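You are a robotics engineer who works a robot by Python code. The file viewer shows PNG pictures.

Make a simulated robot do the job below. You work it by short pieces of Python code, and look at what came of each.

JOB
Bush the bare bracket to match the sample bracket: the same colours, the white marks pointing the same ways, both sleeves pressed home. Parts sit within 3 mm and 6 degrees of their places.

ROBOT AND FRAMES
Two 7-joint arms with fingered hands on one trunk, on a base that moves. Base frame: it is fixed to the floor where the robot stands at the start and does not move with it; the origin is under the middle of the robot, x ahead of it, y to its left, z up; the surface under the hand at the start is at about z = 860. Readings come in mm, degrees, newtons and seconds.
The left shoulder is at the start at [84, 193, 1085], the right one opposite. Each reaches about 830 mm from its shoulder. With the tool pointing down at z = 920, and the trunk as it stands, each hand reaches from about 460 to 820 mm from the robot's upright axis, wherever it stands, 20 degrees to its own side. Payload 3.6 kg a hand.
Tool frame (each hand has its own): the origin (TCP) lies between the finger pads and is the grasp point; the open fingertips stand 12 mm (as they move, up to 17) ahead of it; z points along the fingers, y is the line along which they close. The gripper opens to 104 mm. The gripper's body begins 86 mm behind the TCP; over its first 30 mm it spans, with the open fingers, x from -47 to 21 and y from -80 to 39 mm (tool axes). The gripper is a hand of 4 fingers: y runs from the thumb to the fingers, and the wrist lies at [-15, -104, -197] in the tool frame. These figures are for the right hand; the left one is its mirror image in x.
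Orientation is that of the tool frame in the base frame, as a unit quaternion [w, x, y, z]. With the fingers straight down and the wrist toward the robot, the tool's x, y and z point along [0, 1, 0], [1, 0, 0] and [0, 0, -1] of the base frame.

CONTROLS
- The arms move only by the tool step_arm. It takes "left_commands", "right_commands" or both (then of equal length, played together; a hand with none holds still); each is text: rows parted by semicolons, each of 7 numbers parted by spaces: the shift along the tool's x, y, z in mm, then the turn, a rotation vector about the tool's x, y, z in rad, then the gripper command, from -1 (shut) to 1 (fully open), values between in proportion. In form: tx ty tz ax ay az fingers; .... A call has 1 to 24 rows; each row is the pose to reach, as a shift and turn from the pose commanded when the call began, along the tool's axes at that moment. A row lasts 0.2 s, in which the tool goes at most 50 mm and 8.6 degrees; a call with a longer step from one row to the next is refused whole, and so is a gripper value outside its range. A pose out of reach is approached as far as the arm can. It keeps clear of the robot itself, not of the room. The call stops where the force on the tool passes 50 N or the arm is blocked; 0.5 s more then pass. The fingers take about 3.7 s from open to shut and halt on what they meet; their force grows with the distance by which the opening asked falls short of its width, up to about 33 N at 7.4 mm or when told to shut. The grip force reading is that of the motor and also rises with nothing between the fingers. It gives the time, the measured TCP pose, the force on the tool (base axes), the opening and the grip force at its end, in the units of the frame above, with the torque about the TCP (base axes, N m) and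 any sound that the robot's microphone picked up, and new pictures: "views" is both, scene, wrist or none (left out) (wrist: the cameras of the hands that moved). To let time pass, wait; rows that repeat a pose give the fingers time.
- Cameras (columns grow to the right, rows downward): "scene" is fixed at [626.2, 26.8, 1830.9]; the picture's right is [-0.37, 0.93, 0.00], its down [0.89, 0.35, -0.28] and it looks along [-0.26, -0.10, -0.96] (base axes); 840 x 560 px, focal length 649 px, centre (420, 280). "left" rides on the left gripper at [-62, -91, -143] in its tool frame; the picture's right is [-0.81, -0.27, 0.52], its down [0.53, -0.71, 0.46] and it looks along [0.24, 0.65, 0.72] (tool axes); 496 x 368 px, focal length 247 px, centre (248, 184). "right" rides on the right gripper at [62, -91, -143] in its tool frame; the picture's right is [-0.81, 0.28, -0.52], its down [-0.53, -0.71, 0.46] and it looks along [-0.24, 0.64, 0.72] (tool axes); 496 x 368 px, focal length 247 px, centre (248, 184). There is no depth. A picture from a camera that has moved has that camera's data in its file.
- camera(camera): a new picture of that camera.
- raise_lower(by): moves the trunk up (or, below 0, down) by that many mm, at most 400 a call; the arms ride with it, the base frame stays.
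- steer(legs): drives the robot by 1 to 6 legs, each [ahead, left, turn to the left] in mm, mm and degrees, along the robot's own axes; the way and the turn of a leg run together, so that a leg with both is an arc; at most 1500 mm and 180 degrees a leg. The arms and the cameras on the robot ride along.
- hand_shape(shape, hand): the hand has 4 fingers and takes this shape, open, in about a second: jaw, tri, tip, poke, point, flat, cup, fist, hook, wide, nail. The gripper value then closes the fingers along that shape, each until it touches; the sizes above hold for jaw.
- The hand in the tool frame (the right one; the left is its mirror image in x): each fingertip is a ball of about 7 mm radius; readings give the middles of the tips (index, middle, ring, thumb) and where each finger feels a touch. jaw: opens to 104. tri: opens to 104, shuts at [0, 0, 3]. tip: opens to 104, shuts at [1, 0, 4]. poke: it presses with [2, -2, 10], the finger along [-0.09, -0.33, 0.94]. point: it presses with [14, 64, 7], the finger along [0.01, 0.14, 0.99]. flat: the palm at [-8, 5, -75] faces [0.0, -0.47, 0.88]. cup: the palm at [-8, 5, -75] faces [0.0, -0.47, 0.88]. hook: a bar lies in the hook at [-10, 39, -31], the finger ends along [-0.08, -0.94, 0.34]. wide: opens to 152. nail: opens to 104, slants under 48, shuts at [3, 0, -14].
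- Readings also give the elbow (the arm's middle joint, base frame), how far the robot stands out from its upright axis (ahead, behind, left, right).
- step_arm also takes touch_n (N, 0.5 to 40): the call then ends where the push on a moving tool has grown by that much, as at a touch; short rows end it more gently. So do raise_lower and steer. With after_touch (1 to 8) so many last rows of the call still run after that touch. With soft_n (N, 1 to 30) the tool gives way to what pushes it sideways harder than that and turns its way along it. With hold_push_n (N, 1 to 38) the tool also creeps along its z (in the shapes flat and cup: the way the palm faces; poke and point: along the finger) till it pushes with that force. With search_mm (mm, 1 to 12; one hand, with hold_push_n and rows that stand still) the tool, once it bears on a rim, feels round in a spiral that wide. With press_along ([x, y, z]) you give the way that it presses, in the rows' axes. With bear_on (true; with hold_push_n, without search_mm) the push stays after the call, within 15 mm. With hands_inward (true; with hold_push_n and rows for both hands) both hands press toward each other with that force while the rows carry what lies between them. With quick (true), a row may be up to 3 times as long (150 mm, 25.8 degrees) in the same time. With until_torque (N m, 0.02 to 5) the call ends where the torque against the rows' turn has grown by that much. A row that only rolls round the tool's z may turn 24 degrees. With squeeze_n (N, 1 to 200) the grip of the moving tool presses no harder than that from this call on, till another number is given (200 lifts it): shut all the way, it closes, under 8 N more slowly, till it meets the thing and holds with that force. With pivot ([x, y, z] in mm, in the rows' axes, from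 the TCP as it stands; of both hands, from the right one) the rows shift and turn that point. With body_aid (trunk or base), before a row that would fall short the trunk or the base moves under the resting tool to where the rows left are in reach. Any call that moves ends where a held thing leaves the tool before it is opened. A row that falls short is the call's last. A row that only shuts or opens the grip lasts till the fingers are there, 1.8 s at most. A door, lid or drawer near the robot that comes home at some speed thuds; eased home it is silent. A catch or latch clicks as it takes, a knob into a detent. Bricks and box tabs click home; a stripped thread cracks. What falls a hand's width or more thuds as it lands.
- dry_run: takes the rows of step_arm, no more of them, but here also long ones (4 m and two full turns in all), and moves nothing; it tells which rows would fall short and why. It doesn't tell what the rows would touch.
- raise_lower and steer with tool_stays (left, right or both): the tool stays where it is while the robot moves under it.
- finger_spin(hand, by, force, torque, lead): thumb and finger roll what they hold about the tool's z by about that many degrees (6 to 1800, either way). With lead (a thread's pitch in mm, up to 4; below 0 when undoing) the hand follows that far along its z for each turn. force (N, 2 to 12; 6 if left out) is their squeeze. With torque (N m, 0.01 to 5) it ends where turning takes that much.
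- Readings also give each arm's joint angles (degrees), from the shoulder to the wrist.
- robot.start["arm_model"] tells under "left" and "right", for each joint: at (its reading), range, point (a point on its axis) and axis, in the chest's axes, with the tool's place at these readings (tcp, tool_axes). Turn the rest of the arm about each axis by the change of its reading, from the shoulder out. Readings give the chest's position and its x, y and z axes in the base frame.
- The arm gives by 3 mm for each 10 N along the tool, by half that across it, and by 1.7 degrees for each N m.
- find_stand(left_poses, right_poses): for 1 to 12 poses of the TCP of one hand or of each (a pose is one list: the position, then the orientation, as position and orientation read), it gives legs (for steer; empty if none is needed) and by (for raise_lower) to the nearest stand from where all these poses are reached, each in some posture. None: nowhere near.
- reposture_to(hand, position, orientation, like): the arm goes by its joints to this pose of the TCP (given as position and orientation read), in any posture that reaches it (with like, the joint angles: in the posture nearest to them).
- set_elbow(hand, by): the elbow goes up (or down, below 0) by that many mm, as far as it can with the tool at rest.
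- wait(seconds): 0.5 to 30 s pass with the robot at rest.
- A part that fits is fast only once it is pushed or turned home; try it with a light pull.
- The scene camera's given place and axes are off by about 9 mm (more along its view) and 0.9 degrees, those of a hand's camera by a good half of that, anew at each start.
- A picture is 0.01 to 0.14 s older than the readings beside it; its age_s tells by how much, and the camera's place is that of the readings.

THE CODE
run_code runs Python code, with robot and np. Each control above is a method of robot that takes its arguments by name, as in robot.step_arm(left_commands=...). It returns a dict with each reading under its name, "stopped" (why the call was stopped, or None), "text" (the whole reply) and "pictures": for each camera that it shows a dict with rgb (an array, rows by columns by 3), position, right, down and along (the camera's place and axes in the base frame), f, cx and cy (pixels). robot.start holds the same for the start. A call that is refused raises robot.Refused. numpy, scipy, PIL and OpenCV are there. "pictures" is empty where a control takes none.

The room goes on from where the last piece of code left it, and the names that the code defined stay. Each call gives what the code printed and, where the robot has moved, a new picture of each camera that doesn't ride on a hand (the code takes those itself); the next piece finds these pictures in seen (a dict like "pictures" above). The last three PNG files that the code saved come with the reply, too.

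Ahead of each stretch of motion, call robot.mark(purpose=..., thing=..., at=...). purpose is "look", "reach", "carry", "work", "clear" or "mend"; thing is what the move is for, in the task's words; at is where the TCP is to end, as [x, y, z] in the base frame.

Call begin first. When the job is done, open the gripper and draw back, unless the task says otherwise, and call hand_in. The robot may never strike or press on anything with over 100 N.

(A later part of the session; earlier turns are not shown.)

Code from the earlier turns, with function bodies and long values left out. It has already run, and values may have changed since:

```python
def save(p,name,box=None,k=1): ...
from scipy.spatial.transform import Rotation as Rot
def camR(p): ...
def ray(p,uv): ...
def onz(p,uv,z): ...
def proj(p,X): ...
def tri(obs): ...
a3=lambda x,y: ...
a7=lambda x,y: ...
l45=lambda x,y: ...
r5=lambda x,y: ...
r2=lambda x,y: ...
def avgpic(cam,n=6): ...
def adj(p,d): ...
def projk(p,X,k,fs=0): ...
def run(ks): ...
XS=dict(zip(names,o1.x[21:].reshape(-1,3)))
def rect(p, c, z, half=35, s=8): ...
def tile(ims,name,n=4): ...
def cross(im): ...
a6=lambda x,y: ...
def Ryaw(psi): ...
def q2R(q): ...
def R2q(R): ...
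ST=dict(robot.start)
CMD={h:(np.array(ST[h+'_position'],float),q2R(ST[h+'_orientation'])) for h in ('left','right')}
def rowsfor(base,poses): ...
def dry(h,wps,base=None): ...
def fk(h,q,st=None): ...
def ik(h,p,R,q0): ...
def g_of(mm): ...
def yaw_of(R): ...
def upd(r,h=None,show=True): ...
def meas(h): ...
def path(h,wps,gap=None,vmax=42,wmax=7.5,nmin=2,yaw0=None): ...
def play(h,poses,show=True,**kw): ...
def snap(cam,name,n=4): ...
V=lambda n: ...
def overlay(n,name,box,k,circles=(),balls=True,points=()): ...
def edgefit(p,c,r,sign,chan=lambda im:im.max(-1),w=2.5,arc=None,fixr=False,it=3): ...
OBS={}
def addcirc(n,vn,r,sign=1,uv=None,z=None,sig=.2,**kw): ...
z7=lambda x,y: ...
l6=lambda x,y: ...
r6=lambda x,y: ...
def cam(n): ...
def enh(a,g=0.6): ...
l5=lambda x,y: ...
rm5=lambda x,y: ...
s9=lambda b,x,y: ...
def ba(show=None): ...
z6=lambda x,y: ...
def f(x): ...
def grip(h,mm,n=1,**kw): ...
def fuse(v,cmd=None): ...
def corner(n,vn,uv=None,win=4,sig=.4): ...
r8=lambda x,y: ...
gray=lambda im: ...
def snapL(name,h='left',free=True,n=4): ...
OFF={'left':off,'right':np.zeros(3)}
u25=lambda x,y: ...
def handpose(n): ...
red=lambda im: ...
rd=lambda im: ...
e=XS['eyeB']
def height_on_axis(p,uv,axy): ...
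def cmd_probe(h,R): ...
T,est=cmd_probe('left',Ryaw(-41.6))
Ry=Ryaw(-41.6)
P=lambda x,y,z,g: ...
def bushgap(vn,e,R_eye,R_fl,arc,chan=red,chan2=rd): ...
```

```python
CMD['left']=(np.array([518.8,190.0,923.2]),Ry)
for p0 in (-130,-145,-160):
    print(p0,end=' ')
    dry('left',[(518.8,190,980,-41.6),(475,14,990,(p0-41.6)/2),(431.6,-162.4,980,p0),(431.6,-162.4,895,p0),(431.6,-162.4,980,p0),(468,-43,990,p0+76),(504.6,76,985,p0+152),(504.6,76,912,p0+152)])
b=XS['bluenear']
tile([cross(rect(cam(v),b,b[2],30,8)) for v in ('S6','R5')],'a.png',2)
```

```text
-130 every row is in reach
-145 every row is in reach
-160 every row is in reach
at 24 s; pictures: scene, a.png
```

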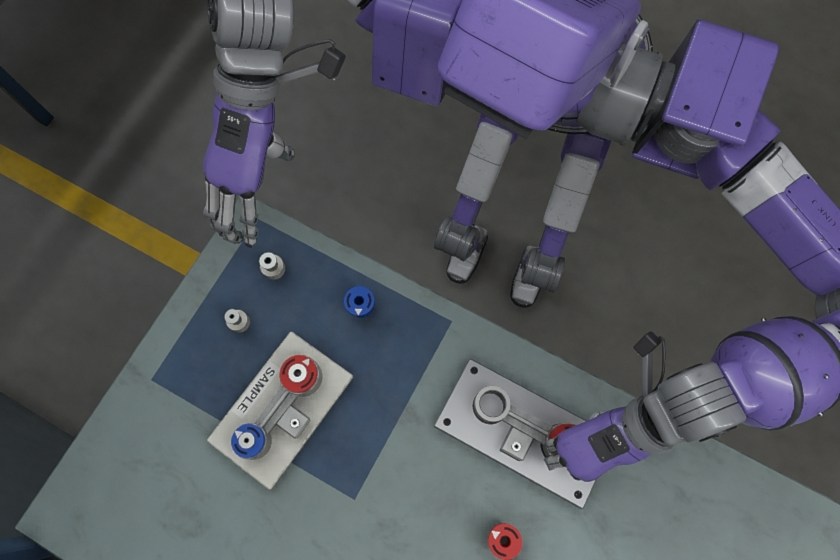

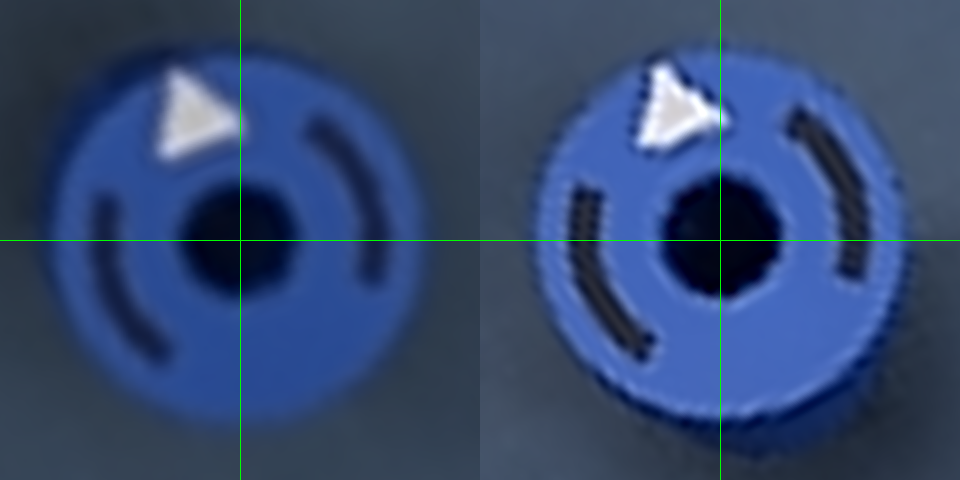

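```python
robot.mark(purpose='reach',thing='small blue bush',at=[431.6,-162.4,897.5])
ps=path('left',[(518.8,190,950,-41.6),(518.8,190,990,-41.6),(431.6,-162.4,985,-140),(431.6,-162.4,928,-140)],gap=80)
ps=[(p,R,g if (p[2]>942 or i>3) else g_of(18)) for i,(p,R,g) in enumerate(ps)]
print(len(ps));print(np.array([np.r_[p,yaw_of(R),g] for p,R,g in ps]))
play('left',ps)
L11=snapL('L11');S11=snap('scene','S11');R11=snapL('R11','right',free=False)
save(L11,'l.png',k=2.5)
overlay('L11','a.png',(190,150,340,330),6,[(*b,23),(*b,7)])
```

```text
17
[[ 518.8   190.    939.06  -41.6    -0.65]
 [ 518.78  189.93  970.79  -41.62    0.54]
 [ 512.65  165.14  981.85  -48.54    0.54]
 [ 506.37  139.78  984.94  -55.62    0.54]
 [ 500.1   114.42  986.55  -62.71    0.54]
 [ 493.82   89.05  987.39  -69.79    0.54]
 [ 487.55   63.69  987.74  -76.87    0.54]
 [ 481.27   38.33  987.74  -83.95    0.54]
 [ 474.99   12.96  987.49  -91.03    0.54]
 [ 468.72  -12.4   986.79  -98.12    0.54]
 [ 462.44  -37.76  985.33 -105.2     0.54]
 [ 456.17  -63.12  982.86 -112.28    0.54]
 [ 449.89  -88.49  978.97 -119.36    0.54]
 [ 443.61 -113.85  972.82 -126.44    0.54]
 [ 437.34 -139.21  962.18 -133.53    0.54]
 [ 432.5  -158.76  943.25 -138.98    0.54]
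 [ 431.6  -162.4   928.   -140.      0.54]]
time: 27.4
left_position: [431.3, -163.0, 929.0]
left_orientation: [0.0, 0.906, -0.423, -0.002]
left_contact_force: [0.2, -0.5, 0.8]
left_wrist_torque: [0.03, -0.04, 0.02]
left_finger_gap: 79.9
left_finger_force: 0.1
left_shape: tri
left_fingertips: [[-8.1, 47.1, 3.8], [9.2, 47.3, 3.9], [24.7, -6.6, -54.8], [0.6, -48.9, 2.7]]
left_joint angles: [119.3, -3.2, -75.7, 67.2, 115.3, -88.5, -67.8]
left_elbow: [394.1, 148.6, 1072.6]
left joints allow a turn about the tool's z of: [40.0, -180.0]
robot x, y, heading: [-0.2, -0.1, -0.1]
chest position: [67.1, -1.5, 1096.7]
yaw -140.05 tilt [-0.21  0.1 ]
L11 [ 431.3  -163.    929.    432.36 -161.47  928.57  431.6  -162.4   928.  ]
R11 [ 400.9  -271.1  1126.9   401.09 -271.46 1128.15]
at 27 s; pictures: scene, l.png, a.png
```

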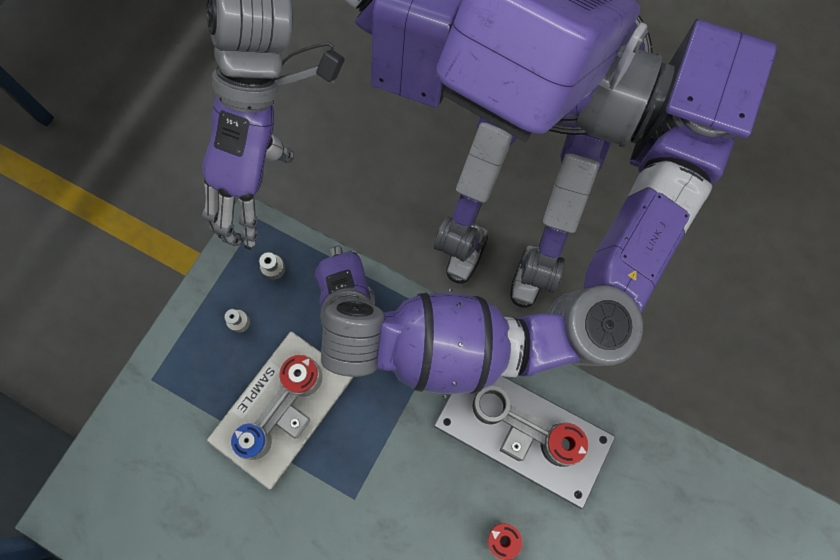

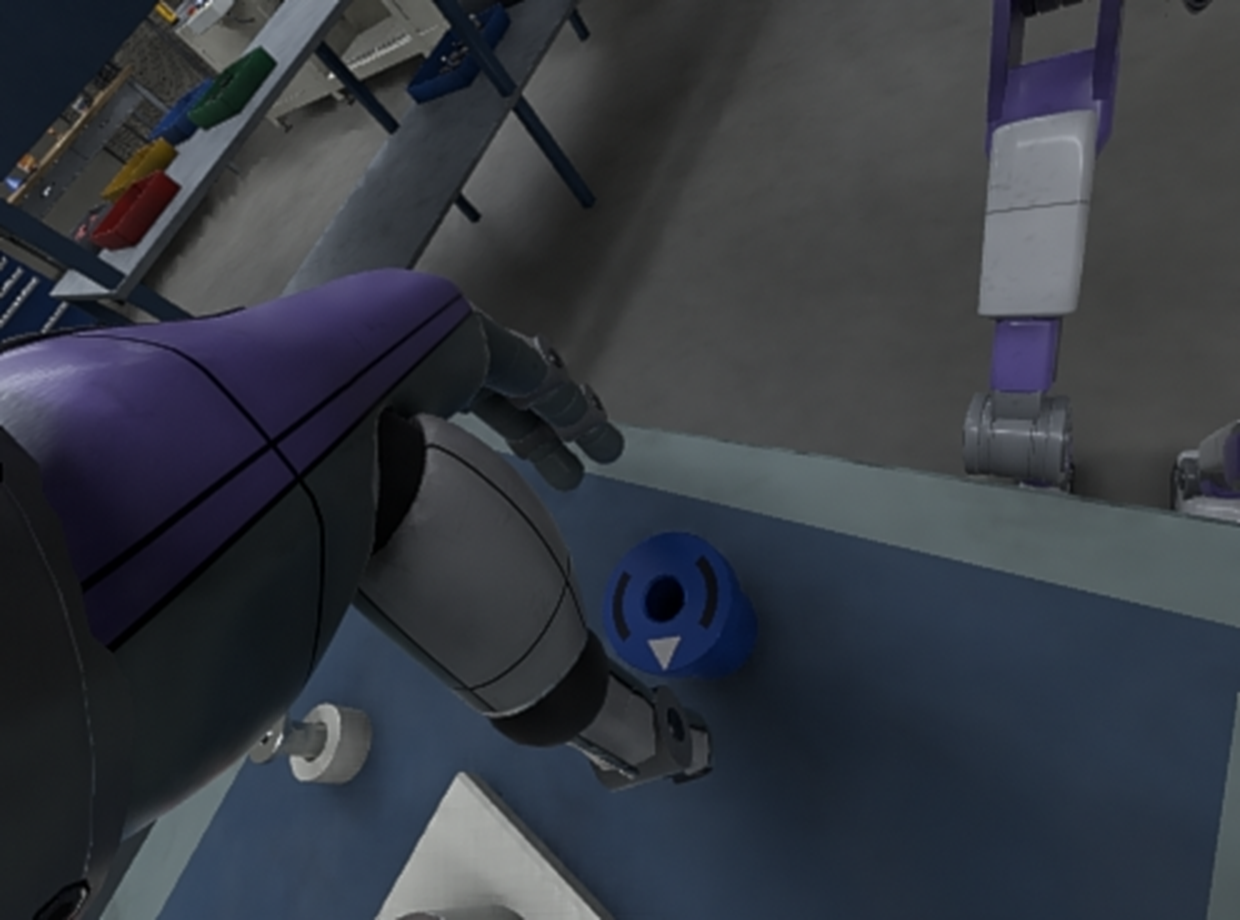

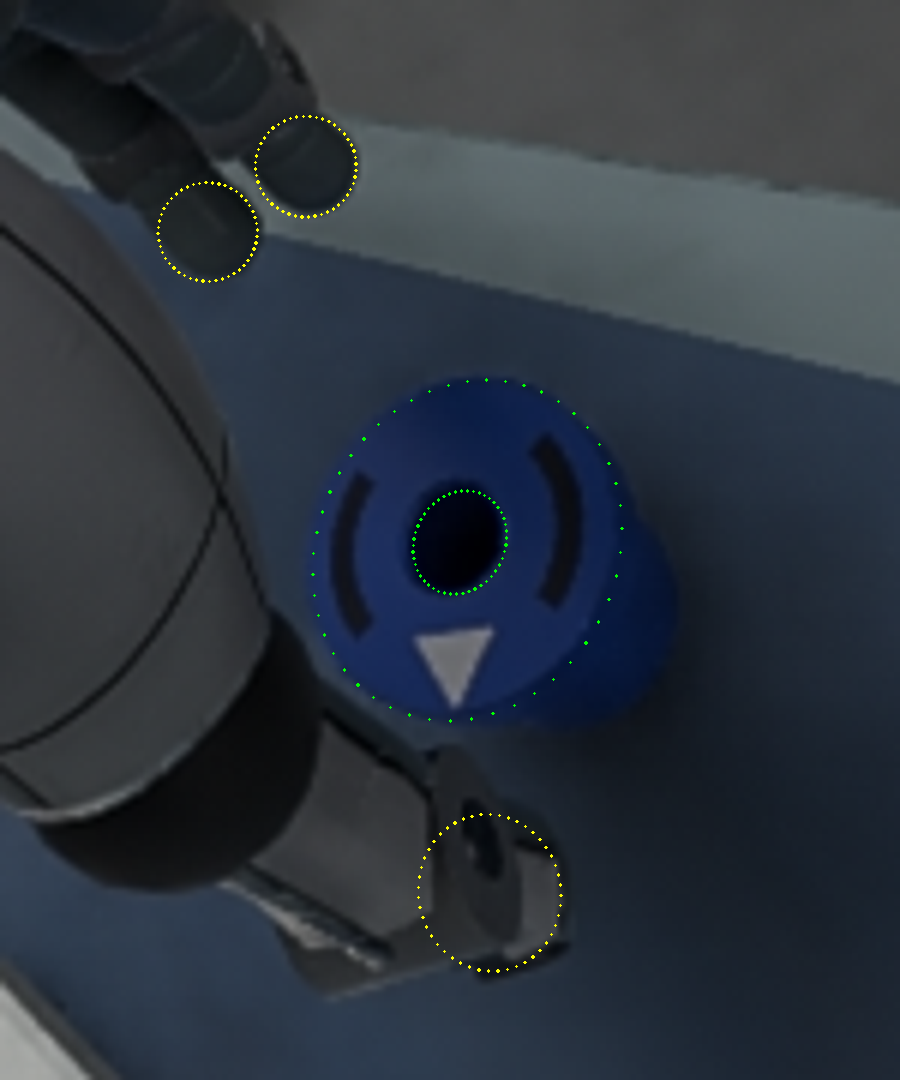

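```python
addcirc('bluenear','L11',7.2,1,w=2)
OBS[('sc4','L11')]=(u25(459,772),.6)
addcirc('slsmall','L11',3.5,1,uv=u25(268,739),chan=gray,w=1.5,sig=1.0)
ba(['bluenear','mat1','eyeB','eyeS','slbig','slsmall'])
b=XS['bluenear'];hp=handpose('L11')[0];print('hand',hp,'cmd',CMD['left'][0])
tile([cross(rect(cam('L11'),b,b[2],35,7))*1.0,cross(rect(cam('S11'),XS['eyeB'],926,35,7))],'b.png',2)
save(dict(rgb=enh(L11['rgb'],.7)),'c.png',(85,265,165,325),10)
t=b+(CMD['left'][0]-hp)*.5
play('left',path('left',[(t[0],t[1],915,-140),(t[0],t[1],t[2]-0.2,-140)],vmax=5,gap=72),touch_n=4)
L12=snapL('L12')
print(edgefit(cam('L12'),b,7.2,1))
overlay('L12','a.png',(190,150,340,330),6,[(*b,23),(*b,7)])
```

```text
bluenear L11 [ 431.48 -163.21  897.39] r 7.09 e 0.11 f 1.00 moved px [-0.78 -0.39]
slsmall L11 [ 526.04 -330.43  900.78] r 1.64 e 0.07 f 1.00 moved px [-0.9   0.35]
chi2 98.80556465530834 dof 208
S [  0.11  -5.44 -12.84   0.22  -0.76   0.02] [1.08 2.04 1.23 0.12 0.08 0.06]
L [-2.34  1.22  2.3  -0.36  0.62  0.18] [0.48 0.48 0.65 0.09 0.1  0.08]
R [ 0.11  3.91 -3.55 -0.38 -0.02  0.47] [0.56 0.51 0.81 0.09 0.1  0.1 ]
bluenear [ 431.53 -162.61  897.73] [0.32 0.37 0.88]
eyeB [518.68 190.08 917.05] [0.41 0.41 0.88]
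eyeS [504.47  75.84 917.06] [0.35 0.34 0.84]
mat1 [401.58 -22.47 859.54] [0.47 0.52 1.05]
slbig [ 425.09 -317.56  901.07] [0.53 0.71 1.54]
slsmall [ 524.58 -329.72  901.07] [0.58 0.66 1.22]
hand [ 431.72 -162.13  928.35] cmd [ 431.6 -162.4  928. ]
time: 29.3
left_position: [431.4, -163.0, 899.5]
left_orientation: [0.001, 0.906, -0.423, -0.002]
left_contact_force: [-0.9, 0.0, 0.0]
left_wrist_torque: [-0.04, 0.01, -0.02]
left_finger_gap: 73.3
left_finger_force: 0.1
left_shape: tri
left_fingertips: [[-9.4, 43.2, 3.5], [8.8, 42.4, 4.3], [25.5, -7.4, -56.3], [0.0, -42.3, 3.2]]
left_joint angles: [121.1, -1.9, -84.2, 68.3, 120.6, -81.9, -71.1]
left_elbow: [395.6, 151.8, 1074.6]
left joints allow a turn about the tool's z of: [40.0, -180.0]
robot x, y, heading: [-0.2, -0.1, -0.1]
chest position: [66.9, 0.5, 1096.3]
yaw -140.05 tilt [-0.26 -0.01]
L12 [ 431.4  -163.    899.5   432.15 -161.46  898.19  431.48 -162.75  897.35]
(array([ 432.13, -162.87,  897.73]), np.float64(7.173959956413842), np.float64(0.2109809756654668), np.float64(1.0))
at 29 s; pictures: scene, b.png, c.png, a.png
```

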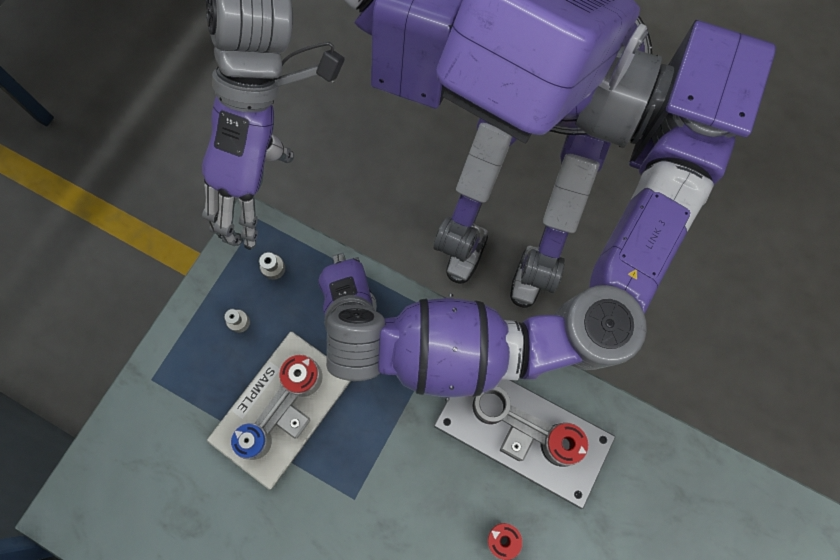

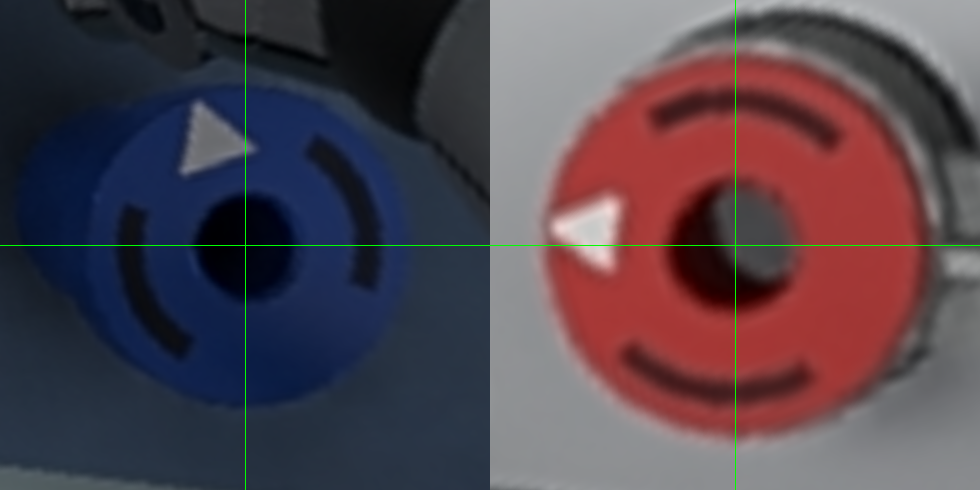

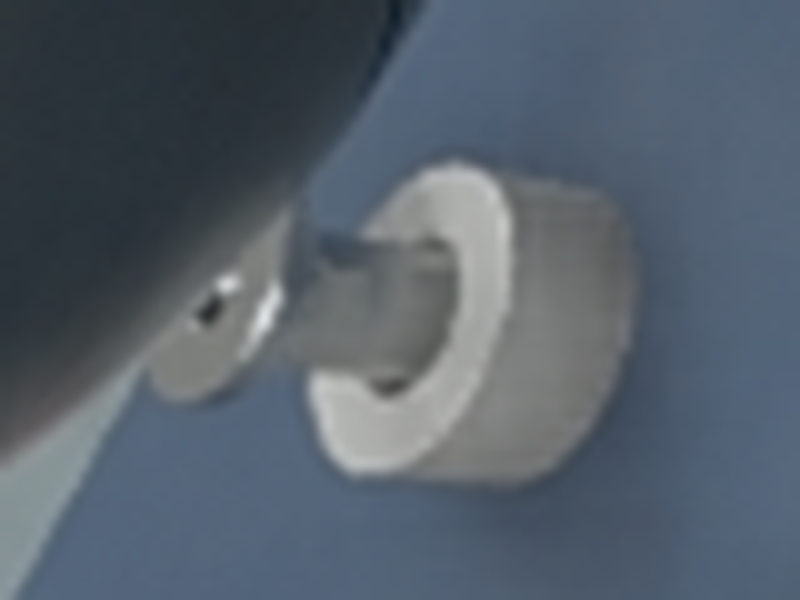

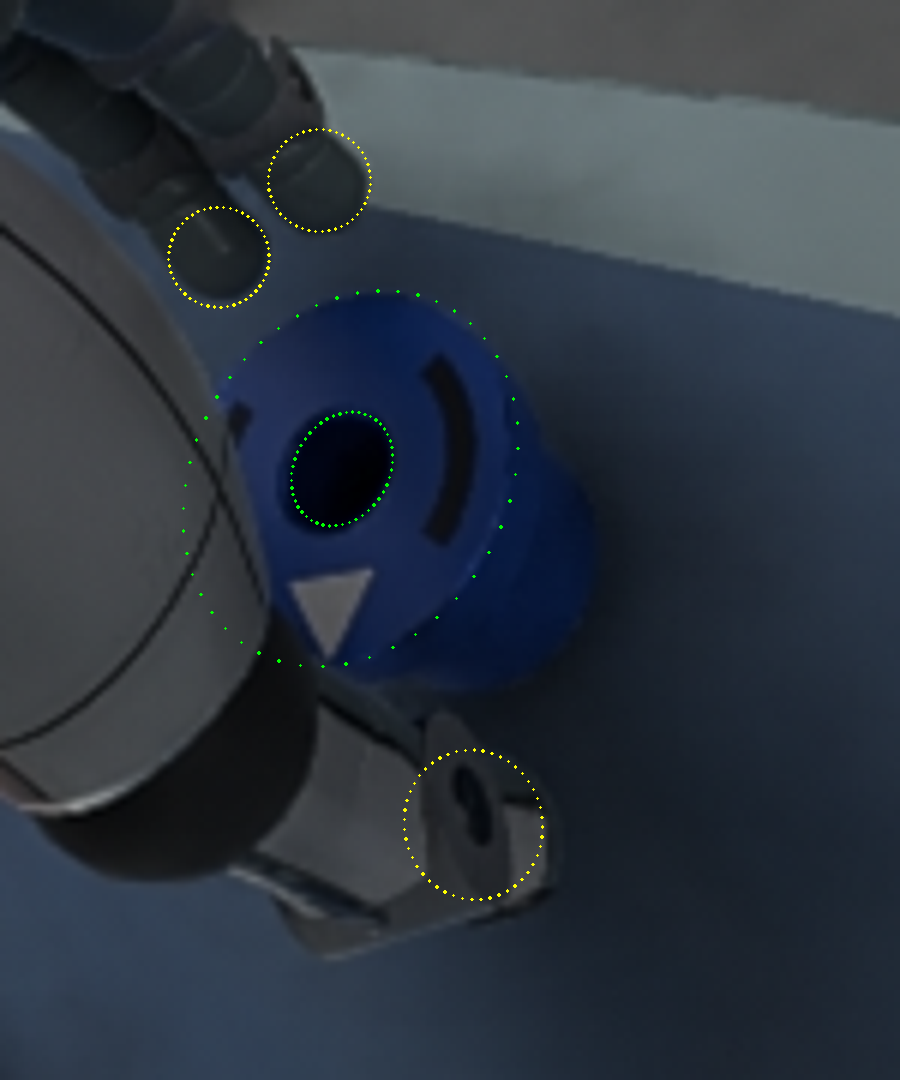

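```python
grip('left',0,squeeze_n=25)
L13=snapL('L13')
c=edgefit(cam('L13'),b,7.2,1);print(c)
tile([enh(cross(rect(cam('L13'),c[0],b[2],35,9)),.7)],'b.png',1)
ps=path('left',[(t[0],t[1],930,-140),(t[0],t[1],985,-140),(504.5,75.8,1000,13.4),(504.5,75.8,978,13.4)])
print(len(ps));print(np.array([np.r_[p,yaw_of(R),g] for p,R,g in ps]))
```

```text
time: 31.6
left_position: [431.3, -163.0, 899.4]
left_orientation: [0.001, 0.906, -0.423, -0.002]
left_contact_force: [0.1, -0.5, -0.3]
left_mean force: [-0.05, -0.15, 0.05]
left_wrist_torque: [0.02, 0.0, 0.0]
left_finger_gap: 34.1
left_finger_force: 23.2
left_shape: tri
left_fingertips: [[-8.6, 23.8, 4.5], [9.3, 24.5, 3.5], [25.0, -6.5, -59.9], [-0.7, -28.8, 3.6]]
left_touch: [[-6.6, 20.9, 4.3], [8.1, 19.9, 3.8], -, [-0.7, -24.0, 2.4]]
left_joint angles: [121.1, -1.9, -84.2, 68.3, 120.6, -82.0, -71.1]
left_elbow: [394.1, 153.6, 1074.0]
left joints allow a turn about the tool's z of: [40.0, -180.0]
robot x, y, heading: [-0.2, -0.1, -0.1]
chest position: [66.9, 0.5, 1096.3]
yaw -140.05 tilt [-0.26 -0.01]
L13 [ 431.3  -163.    899.4   432.01 -161.53  898.08  431.48 -162.75  897.35]
(array([ 432.08, -162.9 ,  897.73]), np.float64(7.86475733630654), np.float64(0.10432134279292526), np.float64(1.0))
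24
[[ 431.48 -162.75  913.82 -140.     -1.  ]
 [ 431.48 -162.75  946.74 -140.     -1.  ]
 [ 433.91 -154.78  970.38 -134.88   -1.  ]
 [ 437.41 -143.35  976.43 -127.53   -1.  ]
 [ 440.91 -131.92  980.29 -120.18   -1.  ]
 [ 444.41 -120.49  983.15 -112.83   -1.  ]
 [ 447.91 -109.06  985.4  -105.48   -1.  ]
 [ 451.41  -97.63  987.22  -98.13   -1.  ]
 [ 454.91  -86.2   988.72  -90.78   -1.  ]
 [ 458.41  -74.77  989.98  -83.43   -1.  ]
 [ 461.9   -63.34  991.04  -76.08   -1.  ]
 [ 465.4   -51.91  991.93  -68.73   -1.  ]
 [ 468.9   -40.48  992.68  -61.38   -1.  ]
 [ 472.4   -29.05  993.32  -54.03   -1.  ]
 [ 475.9   -17.62  993.83  -46.68   -1.  ]
 [ 479.4    -6.19  994.2   -39.33   -1.  ]
 [ 482.9     5.24  994.39  -31.98   -1.  ]
 [ 486.4    16.67  994.36  -24.63   -1.  ]
 [ 489.9    28.09  994.03  -17.28   -1.  ]
 [ 493.4    39.52  993.29   -9.93   -1.  ]
 [ 496.89   50.95  991.94   -2.58   -1.  ]
 [ 500.39   62.38  989.44    4.77   -1.  ]
 [ 503.19   71.53  985.27   10.65   -1.  ]
 [ 504.5    75.8   978.     13.4    -1.  ]]
at 32 s; pictures: scene, b.png
```

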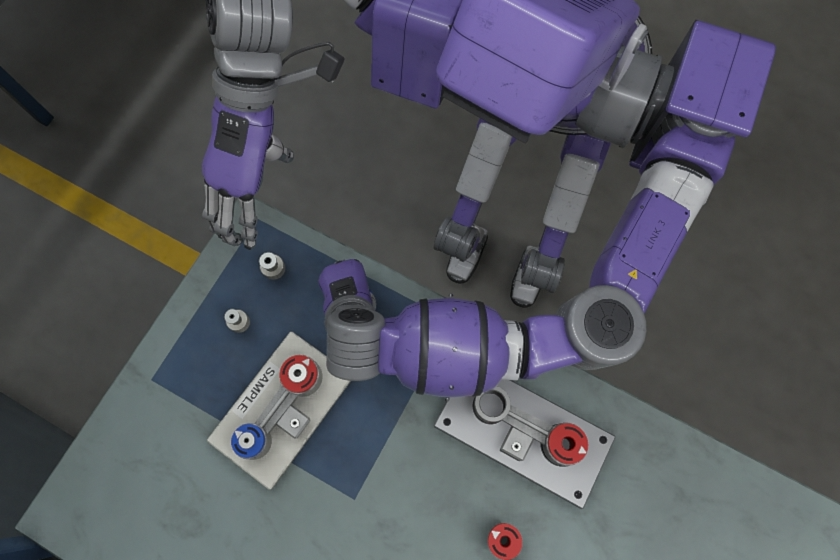

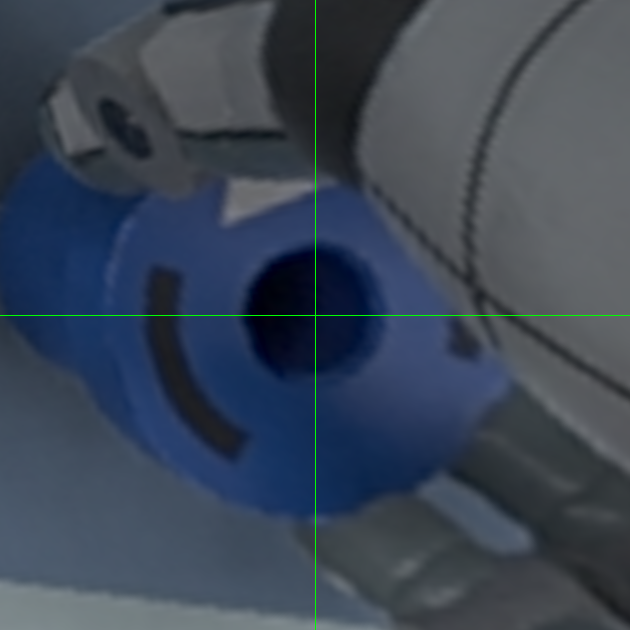

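```python
robot.mark(purpose='carry',thing='small blue bush',at=[504.5,75.8,927])
ps=path('left',[(t[0],t[1],930,-140),(t[0],t[1],985,-140),(504.5,75.8,1000,10.7),(504.5,75.8,976,10.7)])
print(len(ps),robot.dry_run(left_commands=rowsfor(CMD['left'],ps))['text'])
play('left',ps)
L14=snapL('L14');S14=snap('scene','S14')
es=XS['eyeS'];e=XS['eyeB']
save(L14,'l.png',k=2.5)
overlay('L14','a.png',(190,150,340,330),6,[(*es,25),(*es,19)])
```

```text
24 every row is in reach
left fingertips at the last pose, as now bent (base frame): [[530.0, 72.0, 972.0], [526.0, 89.0, 972.0], [493.0, 99.0, 1036.0], [476.0, 70.0, 973.0]]
time: 36.9
left_position: [504.3, 77.1, 977.5]
left_orientation: [-0.002, 0.638, 0.77, -0.001]
left_contact_force: [-0.4, 0.2, -0.3]
left_wrist_torque: [-0.01, 0.0, -0.01]
left_finger_gap: 31.8
left_finger_force: 24.8
left_shape: tri
left_fingertips: [[-10.1, 23.6, 4.3], [9.3, 24.5, 3.5], [24.8, -3.4, -65.4], [-1.9, -29.3, 2.8]]
left_touch: [[-7.3, 20.6, 4.1], [7.5, 20.0, 4.1], -, [-1.3, -23.8, 3.3]]
left_joint angles: [149.0, 35.7, -101.3, 120.5, 73.1, -86.1, 95.6]
left_elbow: [333.0, 350.6, 1195.9]
left joints allow a turn about the tool's z of: [230.0, -120.0]
robot x, y, heading: [-0.2, -0.1, -0.1]
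chest position: [66.9, 1.7, 1097.0]
yaw 10.71 tilt [-0.25  0.06]
L14 [504.3   77.1  977.5  504.    75.28 976.05 504.5   75.8  976.  ]
at 37 s; pictures: scene, l.png, a.png
```

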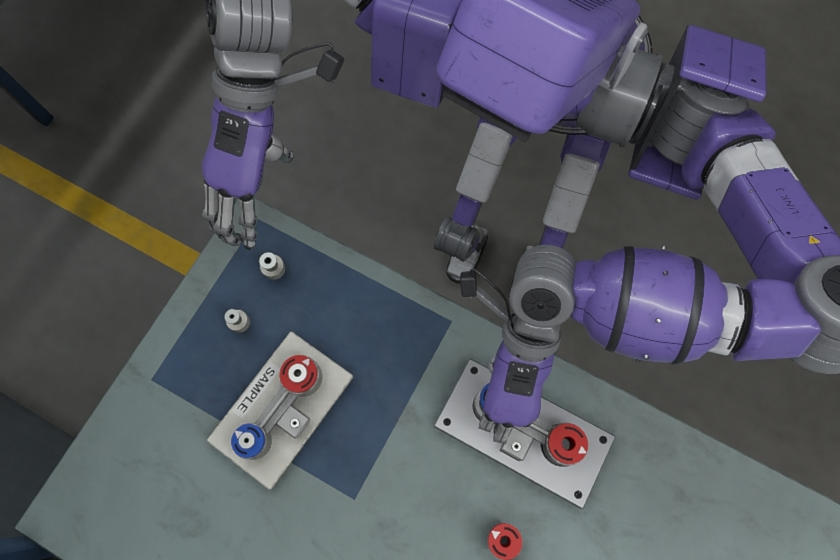

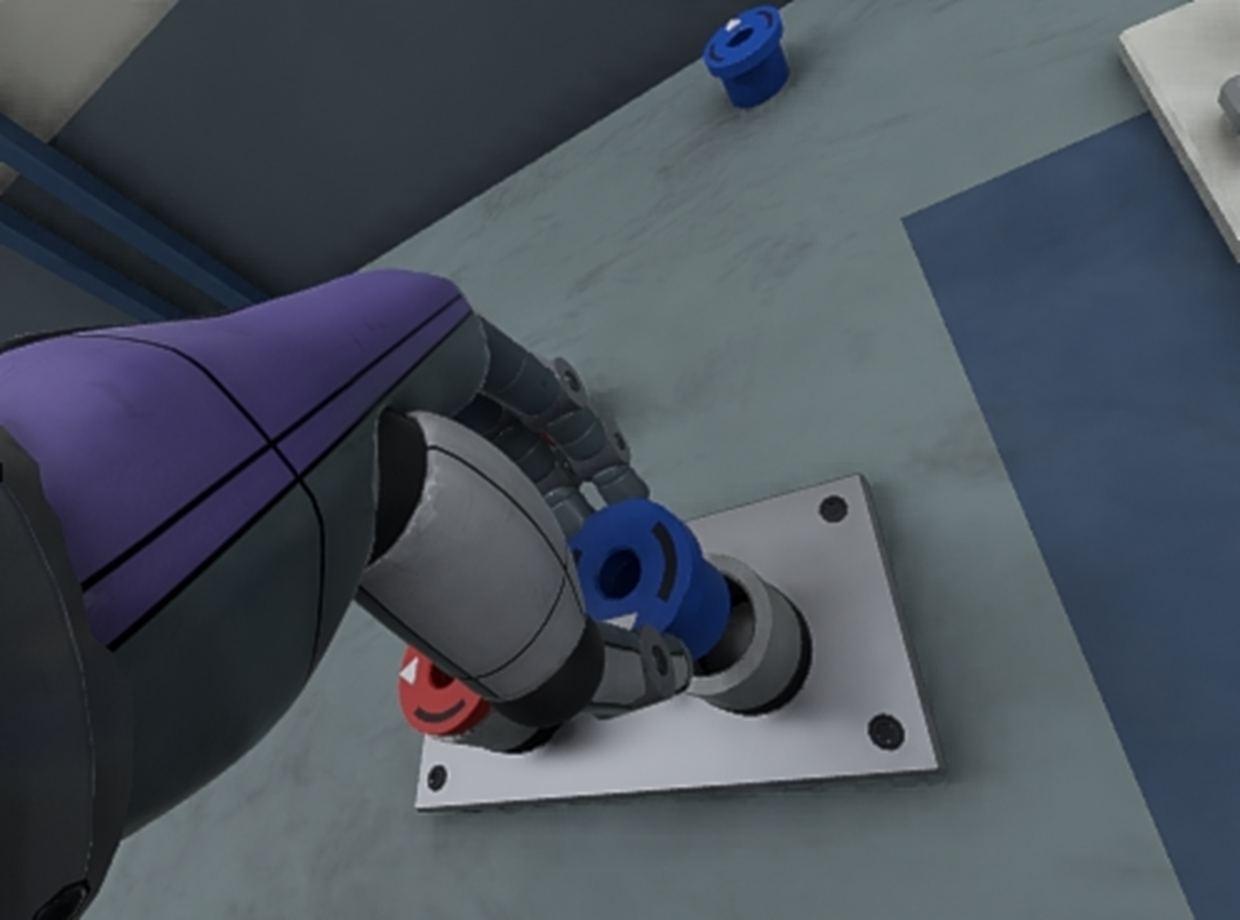

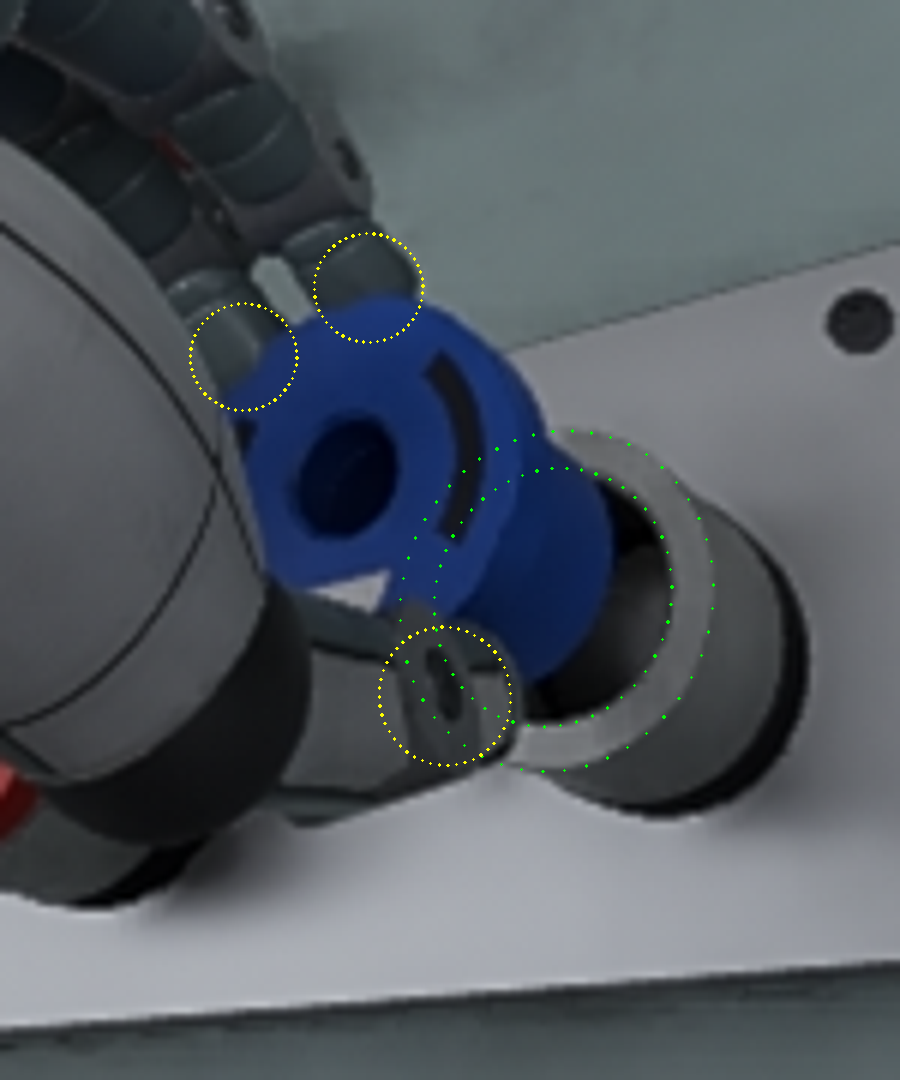

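```python
addcirc('eyeS','L14',19.1,1,chan=gray,arc=(165,300),fixr=True,w=1.5,sig=.3)
for n in ('screw1','screw4','screw2'): addcirc(n,'L14',5.6,1,chan=gray,sig=.35)
OBS[('mat3','L14')]=(u25(901,218),.5);addcirc('bluefar','L14',9,1,sig=.4,w=3)
ba(['bluenear','mat1','eyeB','eyeS'])
es=XS['eyeS'];e=XS['eyeB'];b=XS['bluenear']
blu=lambda im:im[...,2];bl=lambda im:im[...,2]-im[...,0]
hp,hR=handpose('L14')
dz=b[2]-898.2
c=edgefit(cam('L14'),[*hp[:2],hp[2]+dz],7.2,1);print('hole',c,'hand',hp,'tool',hR.T@(c[0]-hp))
print('flange far',edgefit(cam('L14'),c[0],23,-1,bl,arc=(-30,50),fixr=True,w=1.5))
print('eye',onz(cam('L14'),OBS[('eyeS','L14')][0],es[2]))
print('bottom L14',edgefit(cam('L14'),c[0]-[0,0,36],17.5,-1,bl,arc=(190,280),fixr=True,w=2)[0]-c[0])
tile([enh(cross(rect(cam('L14'),c[0],c[0][2],35,9)),.7),cross(rect(cam('L14'),es,es[2],35,9))],'b.png',2)
```

```text
eyeS L14 [504.76  75.82 917.06] r 19.10 e 0.19 f 1.00 moved px [-0.04 -0.32]
screw1 L14 [548.79  24.55 874.39] r 5.87 e 0.12 f 1.00 moved px [ 0.43 -0.55]
screw4 L14 [463.38  35.13 874.39] r 5.76 e 0.10 f 1.00 moved px [ 0.84 -0.46]
screw2 L14 [488.97 243.71 874.38] r 5.91 e 0.21 f 1.00 moved px [ 0.48 -0.08]
bluefar L14 [887.75 -33.42 897.63] r 8.02 e 0.39 f 1.00 moved px [ 0.41 -0.67]
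chi2 102.76119804938025 dof 220
S [  0.27  -5.3  -12.67   0.22  -0.78   0.02] [1.06 2.03 1.21 0.12 0.07 0.05]
L [-2.34  1.17  2.45 -0.38  0.61  0.19] [0.47 0.46 0.63 0.09 0.09 0.08]
R [ 0.12  3.9  -3.41 -0.38 -0.03  0.47] [0.56 0.5  0.8  0.09 0.1  0.09]
bluenear [ 431.6  -162.63  897.77] [0.31 0.35 0.87]
eyeB [518.7  189.96 917.21] [0.4  0.4  0.85]
eyeS [504.51  75.87 917.28] [0.32 0.31 0.8 ]
mat1 [401.69 -22.49 859.66] [0.45 0.51 1.01]
hole (array([502.8 ,  75.77, 976.02]), np.float64(7.041617182121552), np.float64(0.11673916684104846), np.float64(1.0)) hand [504.17  76.31 976.45] tool [-0.27 -1.44  0.43]
flange far (array([502.88,  75.39, 976.02]), np.float64(23.0), np.float64(0.10805927407476901), np.float64(1.0))
eye [504.56  76.07 917.28]
bottom L14 [ -0.13  -1.28 -36.  ]
at 37 s; pictures: b.png
```

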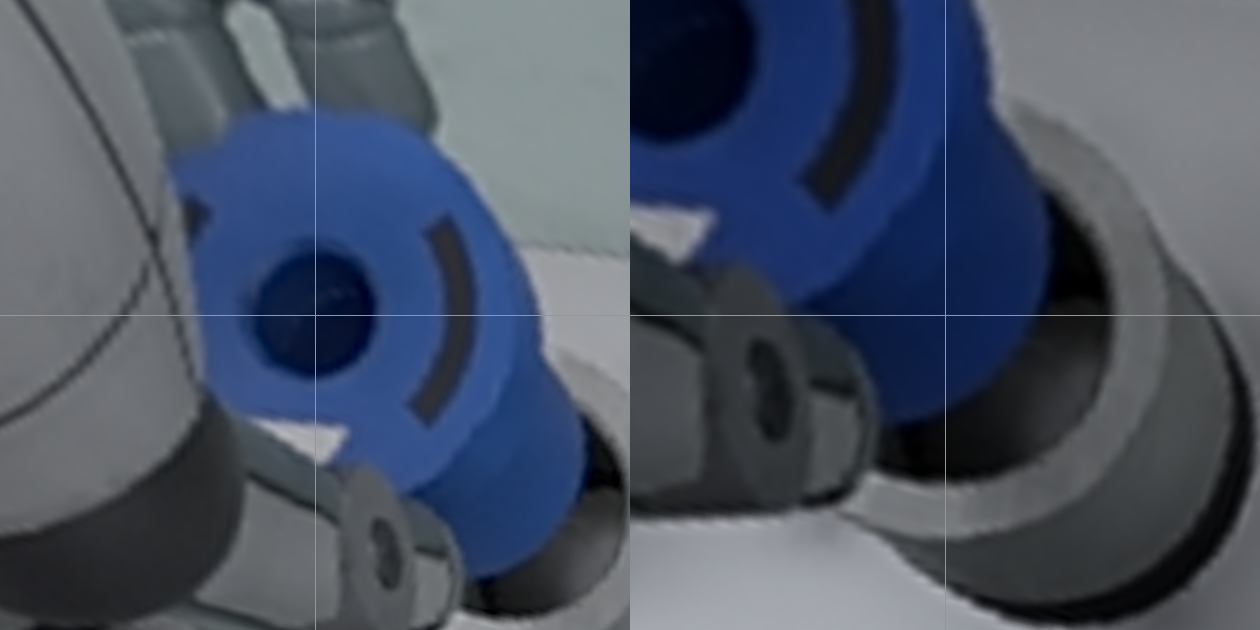

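```python
c12=edgefit(cam('L12'),b,7.2,1)[0]
bias=Rot.from_euler('z',150.7,degrees=True).apply(edgefit(cam('L12'),c12-[0,0,36],17.5,-1,bl,arc=(39,129),fixr=True,w=2)[0]-c12);print('bias',bias)
robot.mark(purpose='carry',thing='small blue bush',at=[506.2,76.7,927])
ps=path('left',[(506.2,76.7,970,9.2),(506.2,76.7,958,9.2),(506.2,76.7,944,9.2)],vmax=5,wmax=1)
play('left',ps,touch_n=6)
L15=snapL('L15',free=False)
overlay('L15','a.png',(190,150,340,330),6,[(*es,25),(es[0],es[1],V('L15')['pose'][0][2]+dz,7)])
print(cmd_probe('left',Ryaw(9.2))[1].mean(0))
```

```text
bias [ -0.35  -0.27 -36.  ]
time: 39.2
left_position: [506.6, 77.4, 954.3]
left_orientation: [0.003, 0.649, 0.76, -0.001]
left_contact_force: [-0.6, -1.1, 1.0]
left_wrist_torque: [-0.04, 0.0, -0.01]
left_finger_gap: 31.9
left_finger_force: 24.9
left_shape: tri
left_fingertips: [[-8.1, 24.0, 4.2], [9.6, 23.1, 3.5], [24.8, -3.4, -65.4], [-1.6, -28.1, 3.3]]
left_touch: [[-6.0, 20.0, 4.5], [7.8, 20.0, 3.7], -, [-0.9, -24.9, 2.8]]
left_joint angles: [145.9, 36.7, -102.4, 122.0, 68.6, -83.9, 96.1]
left_elbow: [333.6, 353.6, 1183.0]
left joints allow a turn about the tool's z of: [230.0, -120.0]
robot x, y, heading: [-0.2, -0.1, -0.1]
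chest position: [66.7, 1.7, 1097.0]
stopped in row 9 (left hand): the force on the tool changed by as much as was asked; the commanded pose now lies on the row's line, as far along as the tool got
yaw 9.01 tilt [ 0.19 -0.31]
L15 [506.6   77.4  954.3  506.2   76.35 953.65]
[505.57  77.03 952.65]
at 39 s; pictures: scene, a.png
```

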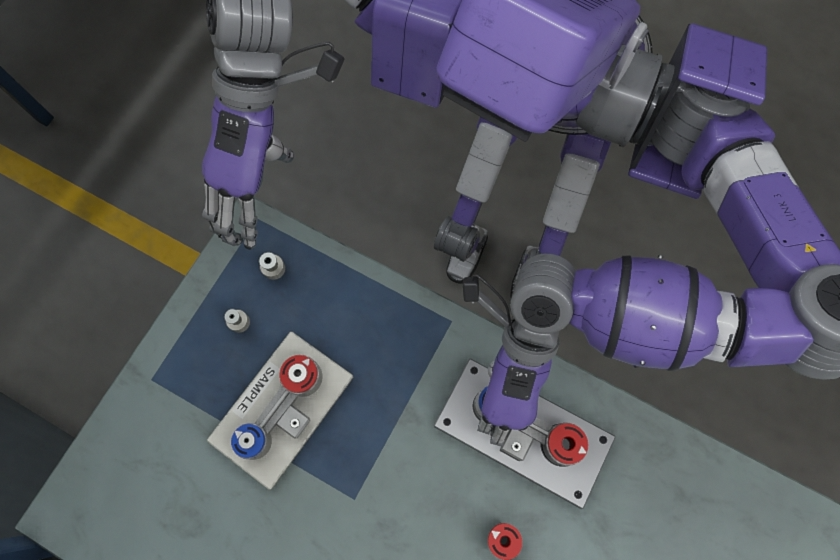

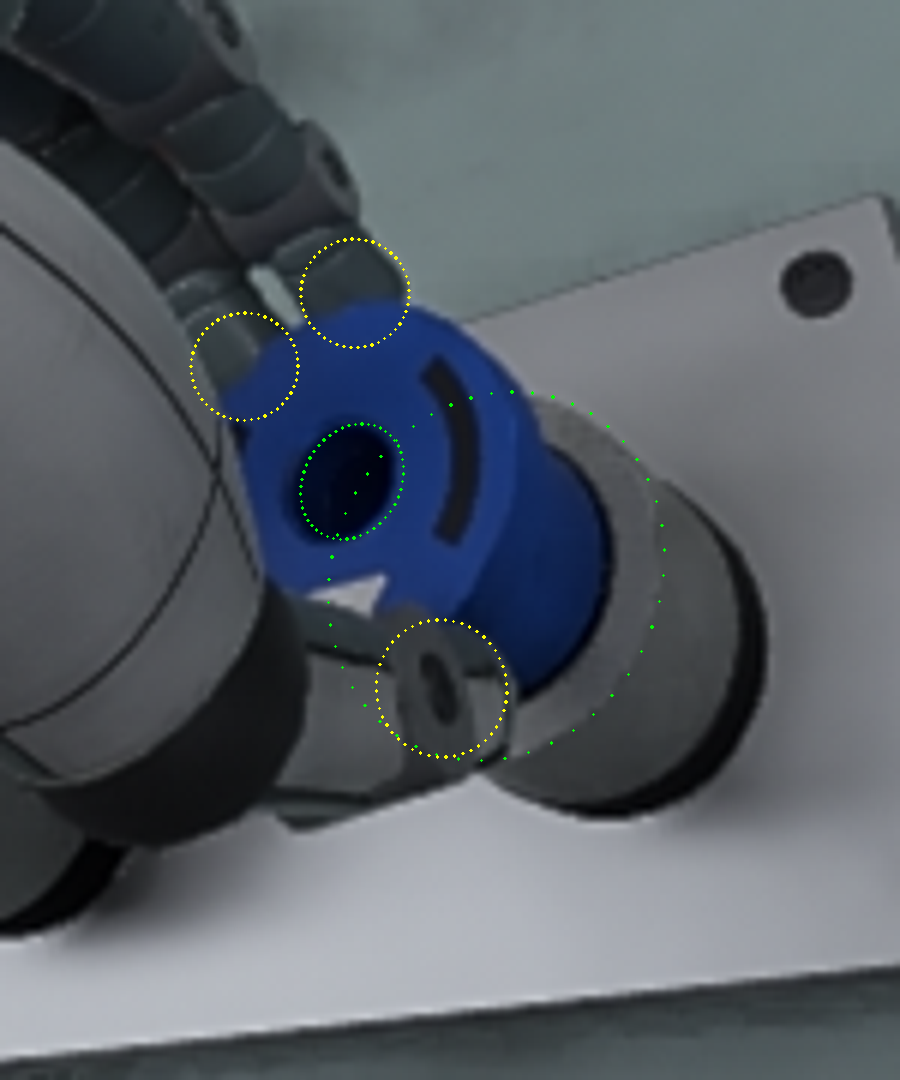

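```python
Ry=Ryaw(9.2);CMD['left']=(np.array([506.2,76.7,953.0]),Ry)
p=cam('L15');print(edgefit(p,[es[0],es[1],953.5],7.1,1),edgefit(p,es,19.1,1,gray,arc=(180,290),fixr=True,w=1))
robot.mark(purpose='work',thing='small blue bush',at=[506,75.8,927])
play('left',[P(506.0,75.8,953,0)]*11,hold_push_n=18)
L16=snapL('L16',free=False)
overlay('L16','a.png',(190,150,340,330),6,[(*es,25),(es[0],es[1],V('L16')['pose'][0][2]+dz,7)])
pr=cmd_probe('left',Ry)[1].mean(0);print(pr)
c=edgefit(cam('L16'),[es[0],es[1],V('L16')['pose'][0][2]+dz],7.1,1);print(c)
tile([enh(cross(rect(cam('L16'),c[0],c[0][2],35,9)),.7)],'b.png',1)
```

```text
(array([504.76,  77.16, 953.5 ]), np.float64(7.061763441131623), np.float64(0.10215644062722884), np.float64(1.0)) (array([504.61,  76.68, 917.28]), np.float64(19.1), np.float64(0.0026022160286327534), np.float64(0.9642857142857143))
time: 41.5
left_position: [506.3, 75.2, 927.9]
left_orientation: [0.006, 0.65, 0.76, 0.006]
left_contact_force: [-1.6, 0.2, 17.1]
left_mean force: [-0.31, -0.78, 7.32]
left_wrist_torque: [0.1, -0.16, 0.07]
left_finger_gap: 32.7
left_finger_force: 25.4
left_shape: tri
left_fingertips: [[-9.0, 23.3, 4.5], [9.1, 23.6, 1.6], [24.8, -3.4, -65.4], [0.1, -29.8, 3.1]]
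left_touch: [[-6.5, 19.4, 3.5], [6.9, 19.5, 6.9], -, [0.1, -25.2, 3.0]]
left_joint angles: [142.7, 36.1, -104.1, 122.8, 63.7, -83.5, 98.5]
left_elbow: [340.4, 352.9, 1168.0]
left joints allow a turn about the tool's z of: [240.0, -120.0]
robot x, y, heading: [-0.2, -0.1, -0.1]
chest position: [66.6, 0.2, 1097.3]
yaw 8.92 tilt [0.97 0.08]
L16 [506.3   75.2  927.9  506.36  74.37 928.01]
[505.43  75.91 918.45]
(array([504.05,  75.23, 927.53]), np.float64(7.2125840914704975), np.float64(0.1027086818023939), np.float64(1.0))
at 42 s; pictures: scene, a.png, b.png
```

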